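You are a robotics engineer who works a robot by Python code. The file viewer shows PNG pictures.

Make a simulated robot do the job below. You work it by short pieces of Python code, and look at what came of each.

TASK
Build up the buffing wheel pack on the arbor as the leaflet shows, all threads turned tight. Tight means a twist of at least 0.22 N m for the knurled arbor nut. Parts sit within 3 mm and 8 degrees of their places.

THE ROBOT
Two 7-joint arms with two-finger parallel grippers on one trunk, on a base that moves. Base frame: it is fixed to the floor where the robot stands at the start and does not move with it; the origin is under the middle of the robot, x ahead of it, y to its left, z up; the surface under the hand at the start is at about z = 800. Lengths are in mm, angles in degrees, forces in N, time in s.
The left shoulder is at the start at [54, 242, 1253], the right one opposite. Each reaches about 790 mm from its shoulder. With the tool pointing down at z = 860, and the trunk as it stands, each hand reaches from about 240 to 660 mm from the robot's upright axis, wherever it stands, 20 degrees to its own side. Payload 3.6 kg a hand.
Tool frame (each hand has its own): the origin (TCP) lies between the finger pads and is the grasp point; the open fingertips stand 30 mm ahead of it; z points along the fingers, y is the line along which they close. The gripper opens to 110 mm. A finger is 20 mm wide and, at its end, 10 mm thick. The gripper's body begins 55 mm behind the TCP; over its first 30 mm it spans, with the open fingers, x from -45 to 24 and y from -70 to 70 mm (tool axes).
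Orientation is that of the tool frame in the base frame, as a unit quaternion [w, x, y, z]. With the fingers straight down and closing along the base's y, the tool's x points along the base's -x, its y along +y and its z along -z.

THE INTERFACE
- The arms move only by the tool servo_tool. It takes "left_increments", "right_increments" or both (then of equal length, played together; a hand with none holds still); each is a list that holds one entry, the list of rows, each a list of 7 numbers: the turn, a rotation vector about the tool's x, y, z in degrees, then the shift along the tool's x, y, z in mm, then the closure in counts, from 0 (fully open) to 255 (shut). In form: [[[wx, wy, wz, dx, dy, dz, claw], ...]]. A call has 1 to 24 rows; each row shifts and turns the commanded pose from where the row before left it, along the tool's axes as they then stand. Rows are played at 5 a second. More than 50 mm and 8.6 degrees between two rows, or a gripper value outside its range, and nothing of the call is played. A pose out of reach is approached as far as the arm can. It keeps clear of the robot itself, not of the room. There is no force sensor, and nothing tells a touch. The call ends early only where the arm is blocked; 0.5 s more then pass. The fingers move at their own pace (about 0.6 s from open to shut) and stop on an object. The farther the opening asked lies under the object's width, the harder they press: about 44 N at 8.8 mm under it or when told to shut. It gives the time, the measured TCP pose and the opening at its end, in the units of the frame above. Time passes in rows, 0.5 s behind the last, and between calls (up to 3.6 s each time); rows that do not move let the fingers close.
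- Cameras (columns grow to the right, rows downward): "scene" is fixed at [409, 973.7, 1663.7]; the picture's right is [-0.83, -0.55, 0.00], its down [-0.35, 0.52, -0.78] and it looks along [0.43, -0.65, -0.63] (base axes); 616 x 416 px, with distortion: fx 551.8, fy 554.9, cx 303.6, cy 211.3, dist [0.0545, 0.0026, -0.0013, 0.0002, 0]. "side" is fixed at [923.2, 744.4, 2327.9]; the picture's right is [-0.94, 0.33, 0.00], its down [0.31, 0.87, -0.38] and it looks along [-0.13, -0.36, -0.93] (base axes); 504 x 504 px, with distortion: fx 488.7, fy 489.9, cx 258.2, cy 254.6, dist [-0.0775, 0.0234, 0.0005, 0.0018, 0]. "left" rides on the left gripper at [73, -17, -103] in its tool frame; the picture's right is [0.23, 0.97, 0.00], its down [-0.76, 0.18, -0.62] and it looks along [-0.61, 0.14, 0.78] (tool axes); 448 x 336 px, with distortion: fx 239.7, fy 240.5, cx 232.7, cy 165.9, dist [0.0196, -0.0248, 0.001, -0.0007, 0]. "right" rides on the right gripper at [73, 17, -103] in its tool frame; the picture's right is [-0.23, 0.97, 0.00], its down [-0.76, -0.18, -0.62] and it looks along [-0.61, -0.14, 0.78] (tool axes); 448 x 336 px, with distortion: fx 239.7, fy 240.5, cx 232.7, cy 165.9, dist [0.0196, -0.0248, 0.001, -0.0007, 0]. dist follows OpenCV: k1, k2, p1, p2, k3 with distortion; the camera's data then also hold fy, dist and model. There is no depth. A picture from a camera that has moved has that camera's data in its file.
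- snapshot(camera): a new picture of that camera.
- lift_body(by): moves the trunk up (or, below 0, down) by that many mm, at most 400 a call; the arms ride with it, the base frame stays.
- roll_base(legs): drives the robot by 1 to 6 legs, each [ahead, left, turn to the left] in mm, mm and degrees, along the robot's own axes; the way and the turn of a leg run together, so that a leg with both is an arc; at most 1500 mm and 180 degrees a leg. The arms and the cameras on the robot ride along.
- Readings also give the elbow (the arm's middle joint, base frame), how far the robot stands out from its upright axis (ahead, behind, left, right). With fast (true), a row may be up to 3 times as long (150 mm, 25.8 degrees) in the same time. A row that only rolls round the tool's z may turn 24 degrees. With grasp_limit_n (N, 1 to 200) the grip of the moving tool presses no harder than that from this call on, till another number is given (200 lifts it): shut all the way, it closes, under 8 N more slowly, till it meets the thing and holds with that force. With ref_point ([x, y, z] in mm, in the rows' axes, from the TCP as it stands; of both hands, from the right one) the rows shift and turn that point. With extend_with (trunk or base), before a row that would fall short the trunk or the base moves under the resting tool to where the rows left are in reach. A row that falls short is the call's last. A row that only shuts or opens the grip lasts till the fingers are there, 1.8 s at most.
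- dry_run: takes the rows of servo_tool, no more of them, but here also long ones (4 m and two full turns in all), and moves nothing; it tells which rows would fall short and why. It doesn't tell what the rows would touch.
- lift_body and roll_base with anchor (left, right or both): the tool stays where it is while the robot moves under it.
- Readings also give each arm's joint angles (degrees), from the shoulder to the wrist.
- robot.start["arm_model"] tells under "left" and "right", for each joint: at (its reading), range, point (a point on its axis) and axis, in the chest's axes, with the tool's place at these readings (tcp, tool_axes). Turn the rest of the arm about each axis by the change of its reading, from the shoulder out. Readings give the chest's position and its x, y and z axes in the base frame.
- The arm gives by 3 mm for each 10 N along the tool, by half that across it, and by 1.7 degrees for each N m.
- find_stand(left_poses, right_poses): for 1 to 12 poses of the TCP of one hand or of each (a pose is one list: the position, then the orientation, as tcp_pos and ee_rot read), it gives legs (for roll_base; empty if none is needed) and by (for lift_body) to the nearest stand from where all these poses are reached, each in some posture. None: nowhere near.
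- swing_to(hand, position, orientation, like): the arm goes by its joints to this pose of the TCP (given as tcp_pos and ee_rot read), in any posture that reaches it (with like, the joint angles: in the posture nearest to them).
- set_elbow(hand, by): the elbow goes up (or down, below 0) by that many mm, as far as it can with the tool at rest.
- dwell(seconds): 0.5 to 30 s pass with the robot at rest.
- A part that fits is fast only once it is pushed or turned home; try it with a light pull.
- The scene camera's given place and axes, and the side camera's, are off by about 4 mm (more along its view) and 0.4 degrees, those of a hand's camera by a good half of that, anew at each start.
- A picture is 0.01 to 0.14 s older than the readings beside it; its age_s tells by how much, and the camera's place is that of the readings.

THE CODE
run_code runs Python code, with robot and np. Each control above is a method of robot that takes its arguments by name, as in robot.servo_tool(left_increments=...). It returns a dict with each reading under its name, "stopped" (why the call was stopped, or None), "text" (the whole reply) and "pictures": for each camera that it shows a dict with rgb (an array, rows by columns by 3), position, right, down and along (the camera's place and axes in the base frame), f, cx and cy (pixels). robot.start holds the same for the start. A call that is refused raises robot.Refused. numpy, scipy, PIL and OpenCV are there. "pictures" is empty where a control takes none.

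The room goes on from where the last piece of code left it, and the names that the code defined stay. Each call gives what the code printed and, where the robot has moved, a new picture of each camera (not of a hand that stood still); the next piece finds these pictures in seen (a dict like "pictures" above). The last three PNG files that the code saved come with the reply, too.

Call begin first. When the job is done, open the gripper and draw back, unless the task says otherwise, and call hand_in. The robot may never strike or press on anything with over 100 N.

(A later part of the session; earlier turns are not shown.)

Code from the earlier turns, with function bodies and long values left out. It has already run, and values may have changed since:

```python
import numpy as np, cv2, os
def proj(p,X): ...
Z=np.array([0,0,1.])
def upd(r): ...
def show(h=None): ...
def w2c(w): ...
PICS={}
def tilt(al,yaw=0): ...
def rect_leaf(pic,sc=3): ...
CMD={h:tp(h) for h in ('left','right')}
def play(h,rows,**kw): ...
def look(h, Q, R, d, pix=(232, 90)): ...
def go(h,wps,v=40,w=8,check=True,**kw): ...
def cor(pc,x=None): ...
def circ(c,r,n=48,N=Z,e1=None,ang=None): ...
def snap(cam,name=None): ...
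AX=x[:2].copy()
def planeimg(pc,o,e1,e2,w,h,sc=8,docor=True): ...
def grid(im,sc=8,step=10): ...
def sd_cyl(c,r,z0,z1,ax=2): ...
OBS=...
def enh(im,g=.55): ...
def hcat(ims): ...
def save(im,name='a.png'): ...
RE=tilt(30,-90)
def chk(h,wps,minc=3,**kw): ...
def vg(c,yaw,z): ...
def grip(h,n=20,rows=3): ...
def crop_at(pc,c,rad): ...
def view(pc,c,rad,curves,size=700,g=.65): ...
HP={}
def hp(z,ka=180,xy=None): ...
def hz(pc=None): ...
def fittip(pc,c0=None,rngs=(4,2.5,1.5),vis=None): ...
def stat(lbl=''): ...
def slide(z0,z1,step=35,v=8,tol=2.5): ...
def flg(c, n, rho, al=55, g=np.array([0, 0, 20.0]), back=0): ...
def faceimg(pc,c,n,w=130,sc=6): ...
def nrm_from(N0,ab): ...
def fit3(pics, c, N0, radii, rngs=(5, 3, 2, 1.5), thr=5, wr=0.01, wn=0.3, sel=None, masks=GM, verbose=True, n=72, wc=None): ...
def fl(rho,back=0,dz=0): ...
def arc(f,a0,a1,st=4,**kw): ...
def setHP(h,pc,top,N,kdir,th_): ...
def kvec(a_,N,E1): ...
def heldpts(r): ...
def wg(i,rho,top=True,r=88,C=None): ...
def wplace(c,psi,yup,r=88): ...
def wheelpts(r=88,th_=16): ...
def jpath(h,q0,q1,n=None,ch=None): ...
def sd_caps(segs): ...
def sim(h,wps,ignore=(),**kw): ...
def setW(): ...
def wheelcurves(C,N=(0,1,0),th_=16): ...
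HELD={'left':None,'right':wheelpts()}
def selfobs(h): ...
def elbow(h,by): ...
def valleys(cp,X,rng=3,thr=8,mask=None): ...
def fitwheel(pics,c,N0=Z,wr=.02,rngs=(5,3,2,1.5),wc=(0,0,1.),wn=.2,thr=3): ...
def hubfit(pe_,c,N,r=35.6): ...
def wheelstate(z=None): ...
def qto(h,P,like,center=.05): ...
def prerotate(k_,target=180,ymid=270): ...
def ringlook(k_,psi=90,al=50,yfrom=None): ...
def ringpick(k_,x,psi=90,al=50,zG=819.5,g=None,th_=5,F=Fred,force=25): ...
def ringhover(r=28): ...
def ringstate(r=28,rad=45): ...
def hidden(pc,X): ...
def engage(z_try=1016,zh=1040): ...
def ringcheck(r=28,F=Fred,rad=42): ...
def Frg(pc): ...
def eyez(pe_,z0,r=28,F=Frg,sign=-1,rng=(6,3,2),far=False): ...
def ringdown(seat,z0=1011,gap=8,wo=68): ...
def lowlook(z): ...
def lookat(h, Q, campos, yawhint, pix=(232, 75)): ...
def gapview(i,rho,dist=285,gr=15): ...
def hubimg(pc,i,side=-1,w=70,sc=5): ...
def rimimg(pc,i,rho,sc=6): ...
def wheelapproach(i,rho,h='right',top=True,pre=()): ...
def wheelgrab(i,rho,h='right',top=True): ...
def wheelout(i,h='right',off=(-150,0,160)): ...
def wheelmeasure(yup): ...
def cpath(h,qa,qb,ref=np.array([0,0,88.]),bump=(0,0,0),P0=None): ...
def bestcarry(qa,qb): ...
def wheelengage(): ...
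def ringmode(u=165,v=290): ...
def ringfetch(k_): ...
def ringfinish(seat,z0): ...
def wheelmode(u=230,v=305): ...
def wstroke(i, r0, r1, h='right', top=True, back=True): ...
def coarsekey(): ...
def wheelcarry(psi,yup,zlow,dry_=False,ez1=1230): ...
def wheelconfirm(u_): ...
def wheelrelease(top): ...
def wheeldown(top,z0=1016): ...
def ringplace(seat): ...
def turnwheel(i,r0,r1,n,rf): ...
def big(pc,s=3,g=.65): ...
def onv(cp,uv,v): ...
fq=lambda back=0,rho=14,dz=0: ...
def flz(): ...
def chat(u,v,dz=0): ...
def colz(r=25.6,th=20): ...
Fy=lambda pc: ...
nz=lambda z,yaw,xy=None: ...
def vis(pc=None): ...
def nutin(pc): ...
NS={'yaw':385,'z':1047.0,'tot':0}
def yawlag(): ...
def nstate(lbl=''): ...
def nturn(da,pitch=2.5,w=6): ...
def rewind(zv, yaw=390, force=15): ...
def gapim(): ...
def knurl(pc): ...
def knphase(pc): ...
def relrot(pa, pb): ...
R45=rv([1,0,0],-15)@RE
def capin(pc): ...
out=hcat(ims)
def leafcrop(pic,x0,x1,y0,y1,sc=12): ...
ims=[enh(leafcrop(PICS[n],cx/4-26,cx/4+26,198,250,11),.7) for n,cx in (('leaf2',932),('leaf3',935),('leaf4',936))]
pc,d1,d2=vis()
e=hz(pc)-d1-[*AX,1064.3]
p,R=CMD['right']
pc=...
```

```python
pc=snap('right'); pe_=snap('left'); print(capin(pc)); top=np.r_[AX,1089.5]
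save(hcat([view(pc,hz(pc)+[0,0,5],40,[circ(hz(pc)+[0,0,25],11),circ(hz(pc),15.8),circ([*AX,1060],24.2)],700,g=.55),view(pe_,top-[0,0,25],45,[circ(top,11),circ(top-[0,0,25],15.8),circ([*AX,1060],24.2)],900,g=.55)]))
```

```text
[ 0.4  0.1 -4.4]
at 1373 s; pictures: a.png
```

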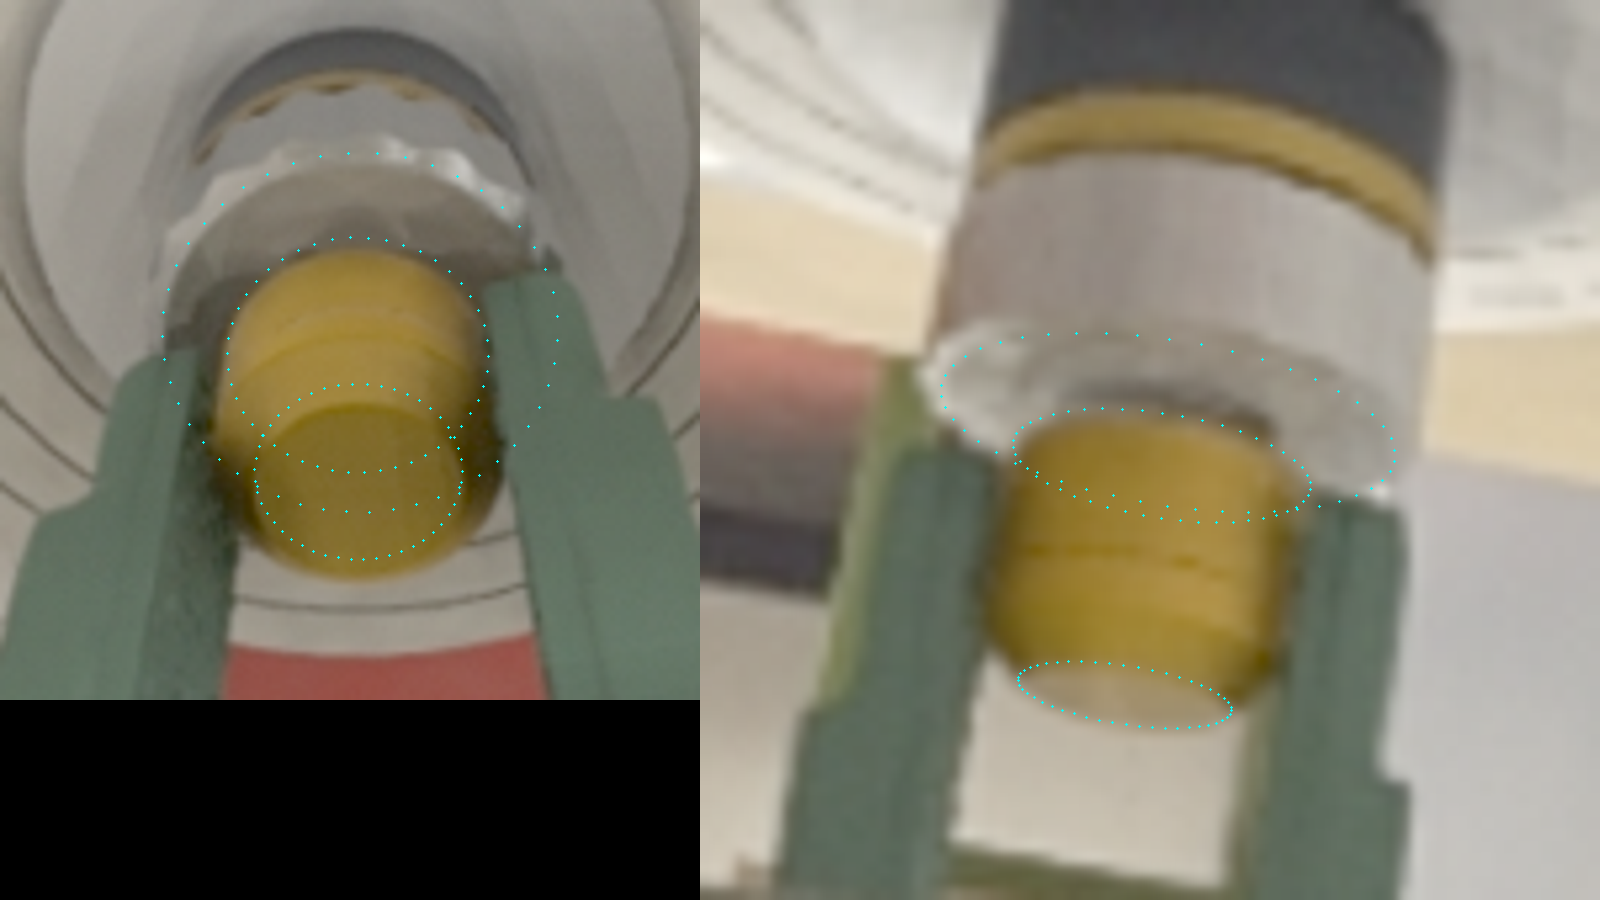

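```python
pa=snap('right'); play('right',[[0,0,0,0,0,0,w2c(44)]]*4); pb=snap('right'); print('spring',relrot(pa,pb))
def capz():
    pe_=snap('left'); c3,N3,r3=fit3([pe_],[*AX,1089.5],Z,[(11,0,0),(15.8,-1,-25)],wr=30,wn=30,wc=(3,3,0),rngs=(5,3,2,1.5),sel=lambda p_,X,i:np.abs(X[:,0]-AX[0])<11,verbose=False); return round(c3[2]-25,1),pe_
print('cap',capz()[0])
go('right',[nz(1064.3,100)]*3,v=2); w=grip('right',30); go('right',[nz(1057,100)]*4,v=2); NS.update(yaw=100,z=1057); nstate('push'); print('cap',capz()[0])
go('right',[nz(1063.5,100)]*2,v=2); play('right',[[0,0,0,0,0,0,w2c(40)]]*3); print('cap',capz()[0])
w=grip('right',1.5,rows=8); print('cap',capz()[0])
for z in (1066,1068.5):
    go('right',[nz(z,100)]*3,v=1); NS['z']=z; nstate('pull'); zc,pe_=capz(); print('cap',zc)
top=np.r_[AX,1089.5]; save(view(pe_,top-[0,0,25],45,[circ(top,11),circ(top-[0,0,25],15.8),circ([*AX,1060],24.2)],900,g=.55))
```

```text
spring (array([-0.1, -0. ,  0.1, -0.5,  0.7,  0.3]), 205, 0.13)
cap 1065.0
grip width 30.9 dev (array([0.7, 0.7, 0.4]), [-0.08, 0.31, -0.19])
push yaw 100 tot 280 cmd z 1057 read [ 596.5  513.1 1064.1] vis [ 596.2  512.5 1063.5] rot [0.01, 0.21, -0.1] J7 132.3 w 30.9
cap 1065.3
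cap 1065.0
grip width 31.6 dev (array([ 0.9, -0. ,  0.7]), [0.26, -0.02, -0.19])
cap 1065.0
pull yaw 100 tot 280 cmd z 1066 read [ 597.4  512.5 1065.3] vis [ 596.5  511.6 1064.5] rot [-0.2, -0.11, -0.27] J7 132.7 w 31.5
cap 1065.1
pull yaw 100 tot 280 cmd z 1068.5 read [ 596.5  512.2 1068.2] vis [ 596.5  511.8 1067.5] rot [-0.17, -0.06, -0.28] J7 132.6 w 31.5
cap 1065.1
at 1386 s; pictures: scene, right, side, a.png
```

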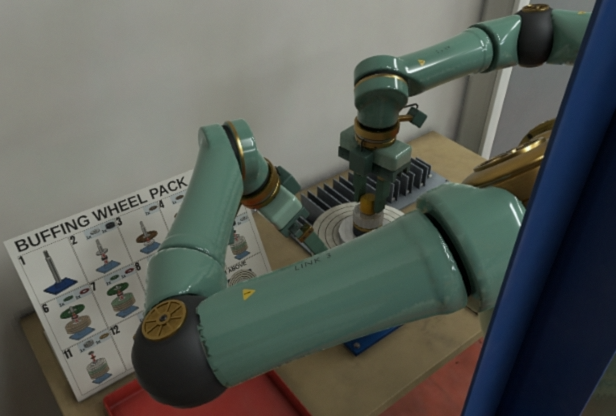

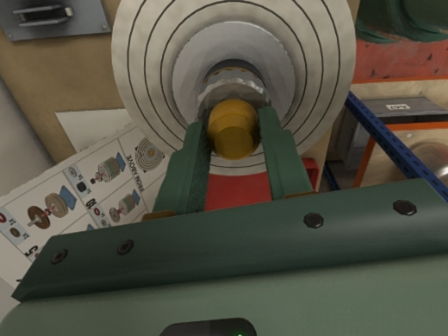

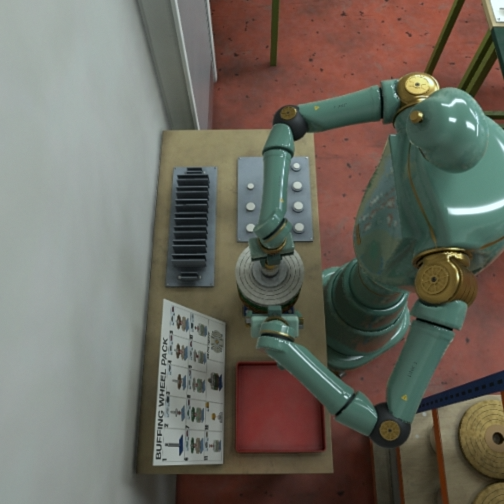

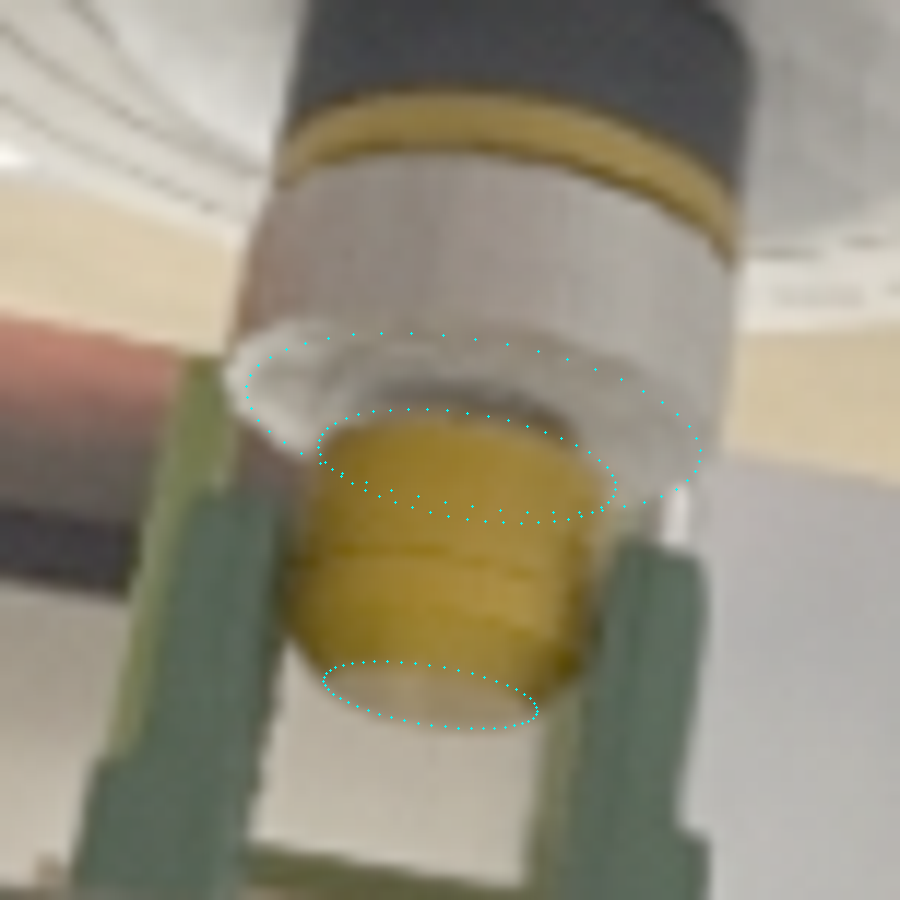

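```python
play('right',[[0,0,0,0,0,0,w2c(60)]]*3); play('right',[[0,0,0,0,0,0,0]]*2,grasp_limit_n=200); HELD['right']=None; OBS['cap']=sd_cyl(AX,16,1064,1090)
p,R=CMD['right']; wps=[(p+[0,0,60],R),(p+[15,-130,70],R),vg([600,230],150,1150)]; chk('right',wps); go('right',wps,v=25); print('cap',capz()[0])
P6=np.array([585,700,1040.]); wl=[(P6+[0,10,40],R45),(P6,R45),(P6,R45)]; chk('left',wl,minc=10,lim=40); go('left',wl,v=20); pe1=snap('left')
P7=np.array([585,720,950.]); o=sim('left',[(P7,R45)],lim=60)
ims=[grid(enh(planeimg(pe1,[AX[0],AX[1],1030],[-1,0,0],Z,220,160,4),.65),4)]
if o['err']<1 and (not o['clear'] or o['clear'][0][0]>15):
    go('left',[(P7,R45)]*2,v=20); pe2=snap('left'); ims.append(enh(planeimg(pe2,[AX[0],AX[1]+60,900],[-1,0,0],Z,220,220,4),.6))
save(hcat(ims))
```

```text
sim rows 16 err 0.0 margin 23 minJ6 94 q [ 100   49 -106  117 -118   94   69] []
cap 1065.1
sim rows 5 err 0.0 margin 34 minJ6 71 q [ 31  64 -49 101 -91  71  84] []
sim rows 4 err 0.0 margin 46 minJ6 69 q [ 26  57 -51  85 -90  69  70] []
at 1395 s; pictures: scene, right, left, side, a.png
```

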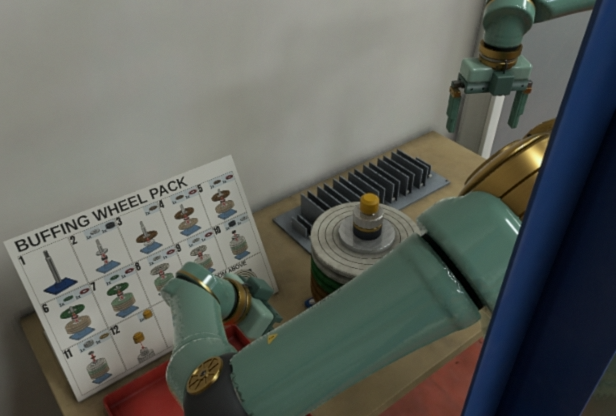

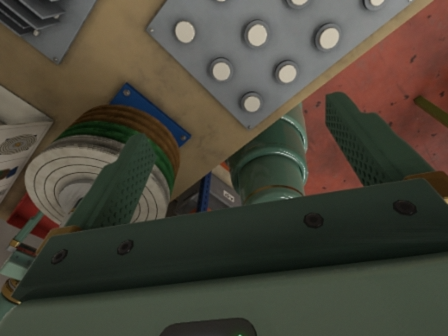

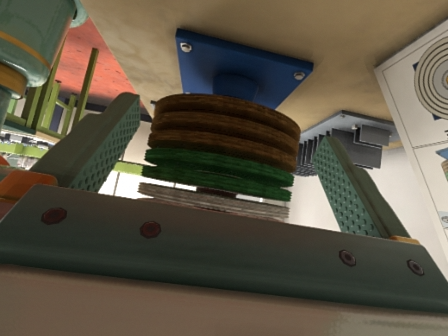

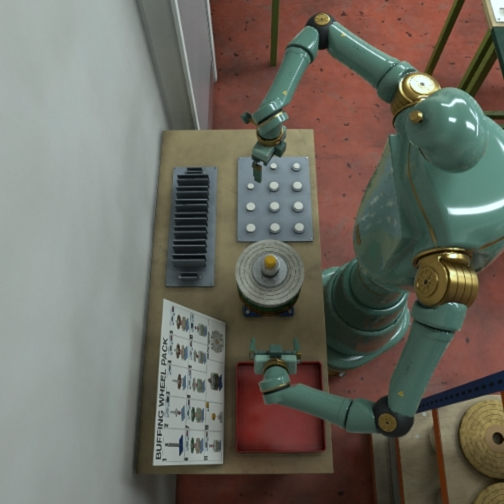

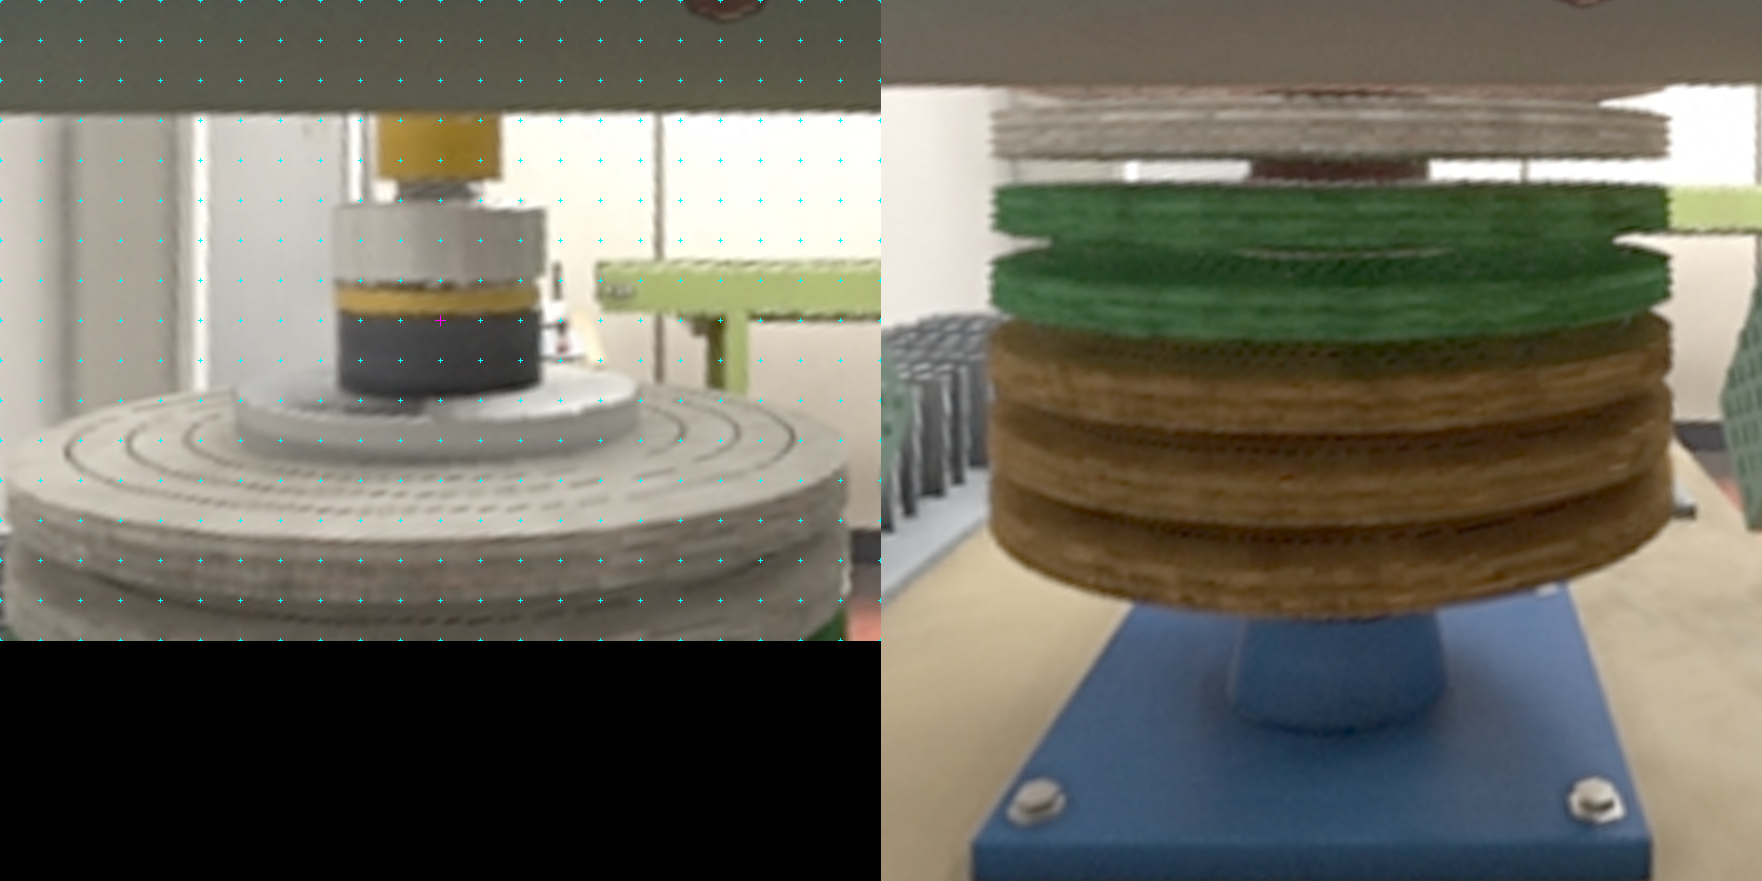

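```python
Q=np.array([771.3,803.3,879.6]); nL=np.array([-.866,0,.5]); best=None
for al in (50,40,30):
    R_=tilt(-al,180)
    for d in (165,175,190):
        P_=(look('left',Q,R_,d,pix=(232,55)),R_); wl=[(np.array([585,760,1060.]),R45),(P_[0]+nL*70+[0,0,40],R_),P_]; print(al,d,np.round(P_[0]),end=' '); o=sim('left',wl,lim=40)
        if best is None and o['err']<1 and o['margin']>8 and (not o['clear'] or o['clear'][0][0]>17): best=wl
if best:
    go('left',best[:2],v=30); go('left',[best[2]]*3,v=15); pl=snap('left'); show('left')
    save(enh(leafcrop(cor(pl),233.5-28,233.5+28,198,254,16),.7)); go('left',[best[1]],v=25)
```

```text
50 165 [707. 794. 889.] sim rows 25 err 62.9 margin 0 minJ6 39 q [   4   15    3   80 -164   39  -19] ['elbow-post:13.9@21', 'upper-post:21.9@21', 'fing-leaflet:32.3@24', 'fore-post:33.9@21', 'fing-redtray:39.0@24']
50 175 [701. 794. 897.] sim rows 25 err 65.3 margin 0 minJ6 41 q [   3   16    2   84 -164   41  -18] ['elbow-post:8.1@21', 'upper-post:16.1@21', 'fore-post:28.1@21']
50 190 [692. 795. 909.] sim rows 25 err 71.0 margin 0 minJ6 43 q [   0   17    2   88 -164   43  -15] ['elbow-post:2.0@21', 'upper-post:10.0@21', 'fore-post:22.0@21']
40 165 [709. 794. 900.] sim rows 24 err 36.6 margin 0 minJ6 41 q [  27   48  -55   83 -164   41   39] ['fing-leaflet:35.2@23']
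40 175 [705. 794. 909.] sim rows 24 err 36.3 margin 0 minJ6 43 q [  27   50  -56   85 -164   43   41] []
40 190 [698. 795. 923.] sim rows 24 err 35.5 margin 0 minJ6 45 q [  27   52  -56   90 -164   45   42] []
30 165 [714. 794. 911.] sim rows 23 err 0.0 margin 5 minJ6 46 q [  45   51  -76   81 -153   46   36] ['fing-leaflet:37.2@22']
30 175 [711. 794. 920.] sim rows 23 err 0.0 margin 5 minJ6 48 q [  45   52  -76   83 -153   48   36] []
30 190 [707. 795. 935.] sim rows 23 err 0.0 margin 6 minJ6 50 q [  46   54  -75   87 -154   50   36] []
at 1395 s; pictures: none, as the robot has not moved
```

```python
best=None
for yw,al in ((150,40),(150,32),(135,40),(135,30)):
    R_=tilt(-al,yw)
    for d in (155,168):
        P_=(look('left',Q,R_,d,pix=(232,55)),R_); wl=[(np.array([585,760,1060.]),R45),(P_[0]+nL*60+[0,0,50],R_),P_]; print(yw,al,d,np.round(P_[0]),end=' '); o=sim('left',wl,lim=60)
        if best is None and o['err']<1 and o['margin']>10 and (not o['clear'] or o['clear'][0][0]>17): best=wl
if best:
    go('left',best[:2],v=30); go('left',[best[2]]*3,v=15); pl=snap('left'); show('left')
    save(enh(leafcrop(cor(pl),233.5-28,233.5+28,198,254,16),.7)); go('left',[best[1]],v=25)
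```

```text
150 40 155 [716. 823. 891.] sim rows 27 err 0.0 margin 45 minJ6 26 q [ 34  50 -61  64 -90  28 -50] ['fing-leaflet:-0.4@26', 'fing-redtray:26.9@26', 'fing-table:57.9@26']
150 40 168 [712. 827. 903.] sim rows 27 err 0.0 margin 44 minJ6 27 q [ 34  53 -61  68 -93  28 -47] ['fing-leaflet:9.4@26', 'fing-redtray:38.5@26']
150 32 155 [718. 822. 899.] sim rows 26 err 0.0 margin 45 minJ6 37 q [  40   50  -66   66 -105   37  -37] ['fing-leaflet:2.0@25', 'fing-redtray:33.5@25']
150 32 168 [715. 825. 912.] sim rows 26 err 0.0 margin 46 minJ6 38 q [  40   53  -66   69 -107   38  -35] ['fing-leaflet:10.9@25', 'fing-redtray:45.8@25']
135 40 155 [723. 837. 891.] sim rows 28 err 0.0 margin 45 minJ6 43 q [ 36  43 -51  47 -83  50 -91] ['fing-leaflet:-14.5@27', 'fing-redtray:26.9@27', 'body-leaflet:39.8@27', 'fing-table:57.9@27']
135 40 168 [720. 842. 903.] sim rows 28 err 0.0 margin 47 minJ6 43 q [ 36  46 -51  51 -84  50 -88] ['fing-leaflet:-5.6@27', 'fing-redtray:38.5@27', 'body-leaflet:48.7@27']
135 30 155 [726. 835. 901.] sim rows 28 err 0.0 margin 47 minJ6 50 q [ 43  46 -62  53 -96  51 -73] ['fing-leaflet:-11.6@27', 'fing-redtray:35.2@27', 'body-leaflet:39.6@27']
135 30 168 [723. 838. 914.] sim rows 28 err 0.0 margin 47 minJ6 51 q [ 43  48 -62  56 -97  52 -71] ['fing-leaflet:-3.5@27', 'fing-redtray:47.6@27', 'body-leaflet:47.7@27']
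at 1395 s; pictures: none, as the robot has not moved
```

```python
best=None
for yw,al,d in ((165,33,165),(163,32,172),(160,32,180)):
    R_=tilt(-al,yw); P_=(look('left',Q,R_,d,pix=(232,55)),R_); wl=[(np.array([585,760,1060.]),R45),(P_[0]+nL*60+[0,0,50],R_),P_]; print(yw,al,d,np.round(P_[0]),end=' '); o=sim('left',wl,lim=60)
    if best is None and o['err']<1 and o['margin']>10 and o['j6']>20 and (not o['clear'] or o['clear'][0][0]>20): best=wl
if best:
    go('left',best[:2],v=30); go('left',[best[2]]*3,v=15); pl=snap('left'); show('left')
    save(enh(leafcrop(cor(pl),233.5-28,233.5+28,198,254,16),.7)); go('left',[best[1]],v=25)
```

```text
165 33 165 [712. 809. 908.] sim rows 25 err 0.0 margin 21 minJ6 34 q [  41   53  -71   77 -135   34    9] ['fing-leaflet:23.3@24', 'fing-redtray:42.8@24']
163 32 172 [710. 812. 915.] sim rows 25 err 0.0 margin 25 minJ6 36 q [  41   54  -70   78 -131   36    3] ['fing-leaflet:26.6@24', 'fing-redtray:49.7@24']
160 32 180 [709. 817. 923.] sim rows 25 err 0.0 margin 30 minJ6 36 q [  41   56  -69   78 -126   36   -4] ['fing-leaflet:29.4@24', 'fing-redtray:57.2@24']
left T [711.  809.  906.3] x [0.812, -0.219, 0.541] z [0.522, -0.142, -0.841] w 110.1 J [36.8, 52.0, -64.3, 76.9, -135.9, 36.9, 5.3] elb [ 369.7  909.9 1204.8]
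base [205.5 440.5] -19.2 chest [ 220.1  440.5 1372.6] t 1400.9 stopped None
at 1402 s; pictures: scene, left, side, a.png
```

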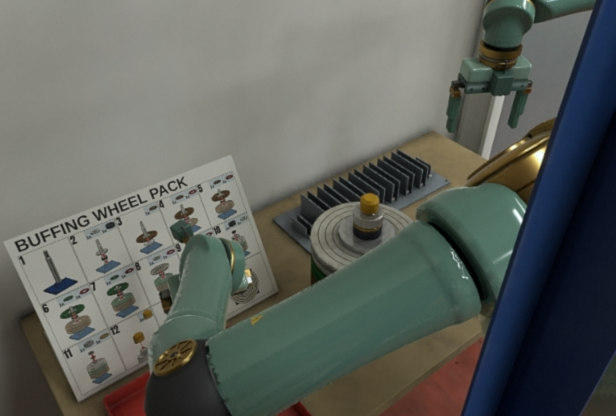

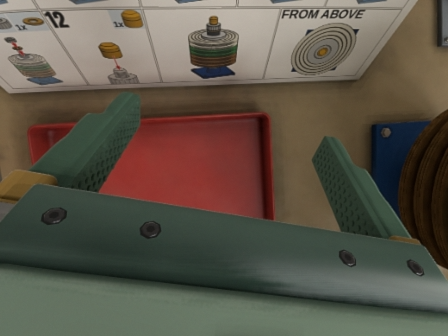

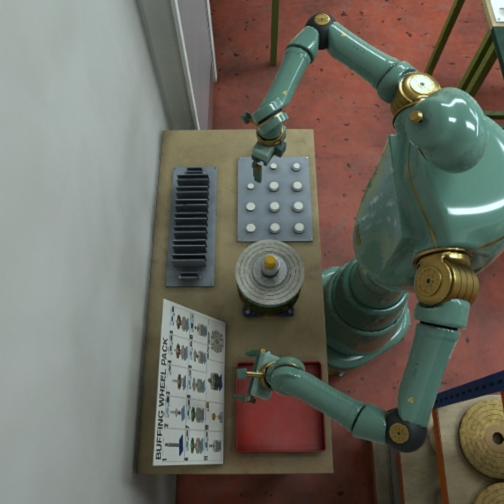

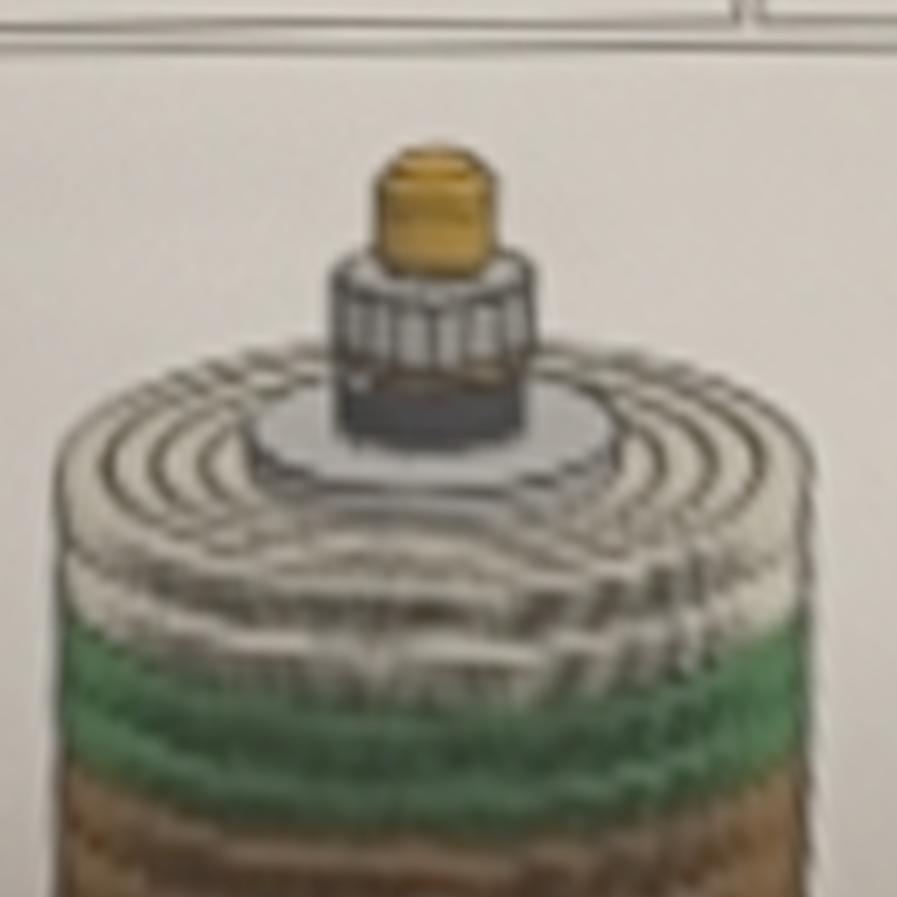

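```python
wl=[(np.array([610,790,1080.]),tilt(-15,130)),(np.array([580,760,1190.]),RE)]; chk('left',wl,minc=15,lim=60); go('left',wl,v=30); upd(robot.dwell(seconds=2)); show('left'); show('right')
pe_=snap('left'); save(view(pe_,[*AX,990],140,[circ([*AX,1090],11)],800,g=.7))
```

```text
sim rows 23 err 0.0 margin 28 minJ6 50 q [ 60  78 -57 112 -97  93  92] []
left T [ 578.4  757.7 1190.2] x [-0.001, 0.866, -0.499] z [-0.004, -0.499, -0.866] w 110.1 J [52.1, 76.8, -48.1, 112.9, -100.2, 95.7, 92.6] elb [ 321.9  980.8 1327.2]
base [205.5 440.5] -19.2 chest [ 219.3  440.6 1372.1] t 1409.5 stopped None
right T [ 598.2  228.9 1150. ] x [0.866, -0.5, -0.001] z [0.0, 0.002, -1.0] w 109.8 J [93.8, 50.7, -98.5, 117.6, -123.0, 100.0, 66.4] elb [ 462.7  -24.1 1377.1]
base [205.5 440.5] -19.2 chest [ 219.3  440.6 1372.1] t 1409.5 stopped None
at 1409 s; pictures: scene, left, side, a.png
```

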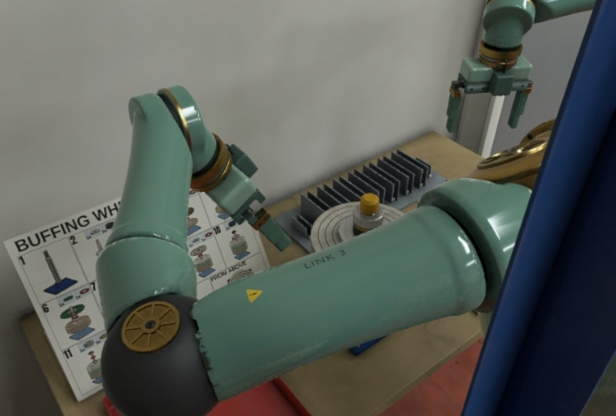

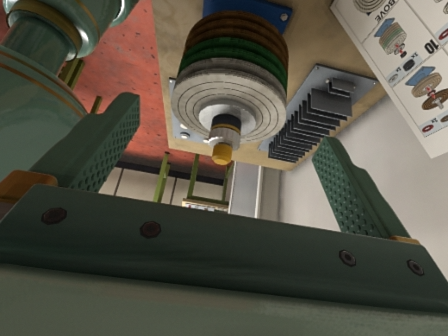

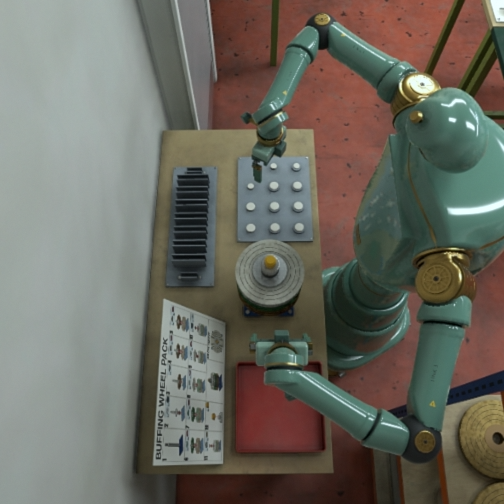

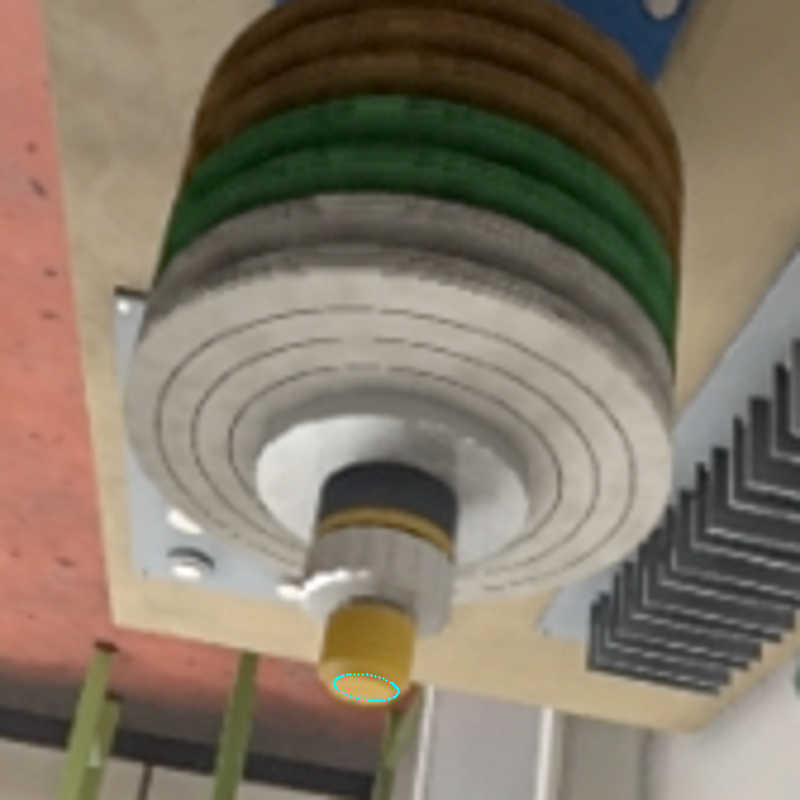

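Request:
hand_in()

```text
Handed in.
```

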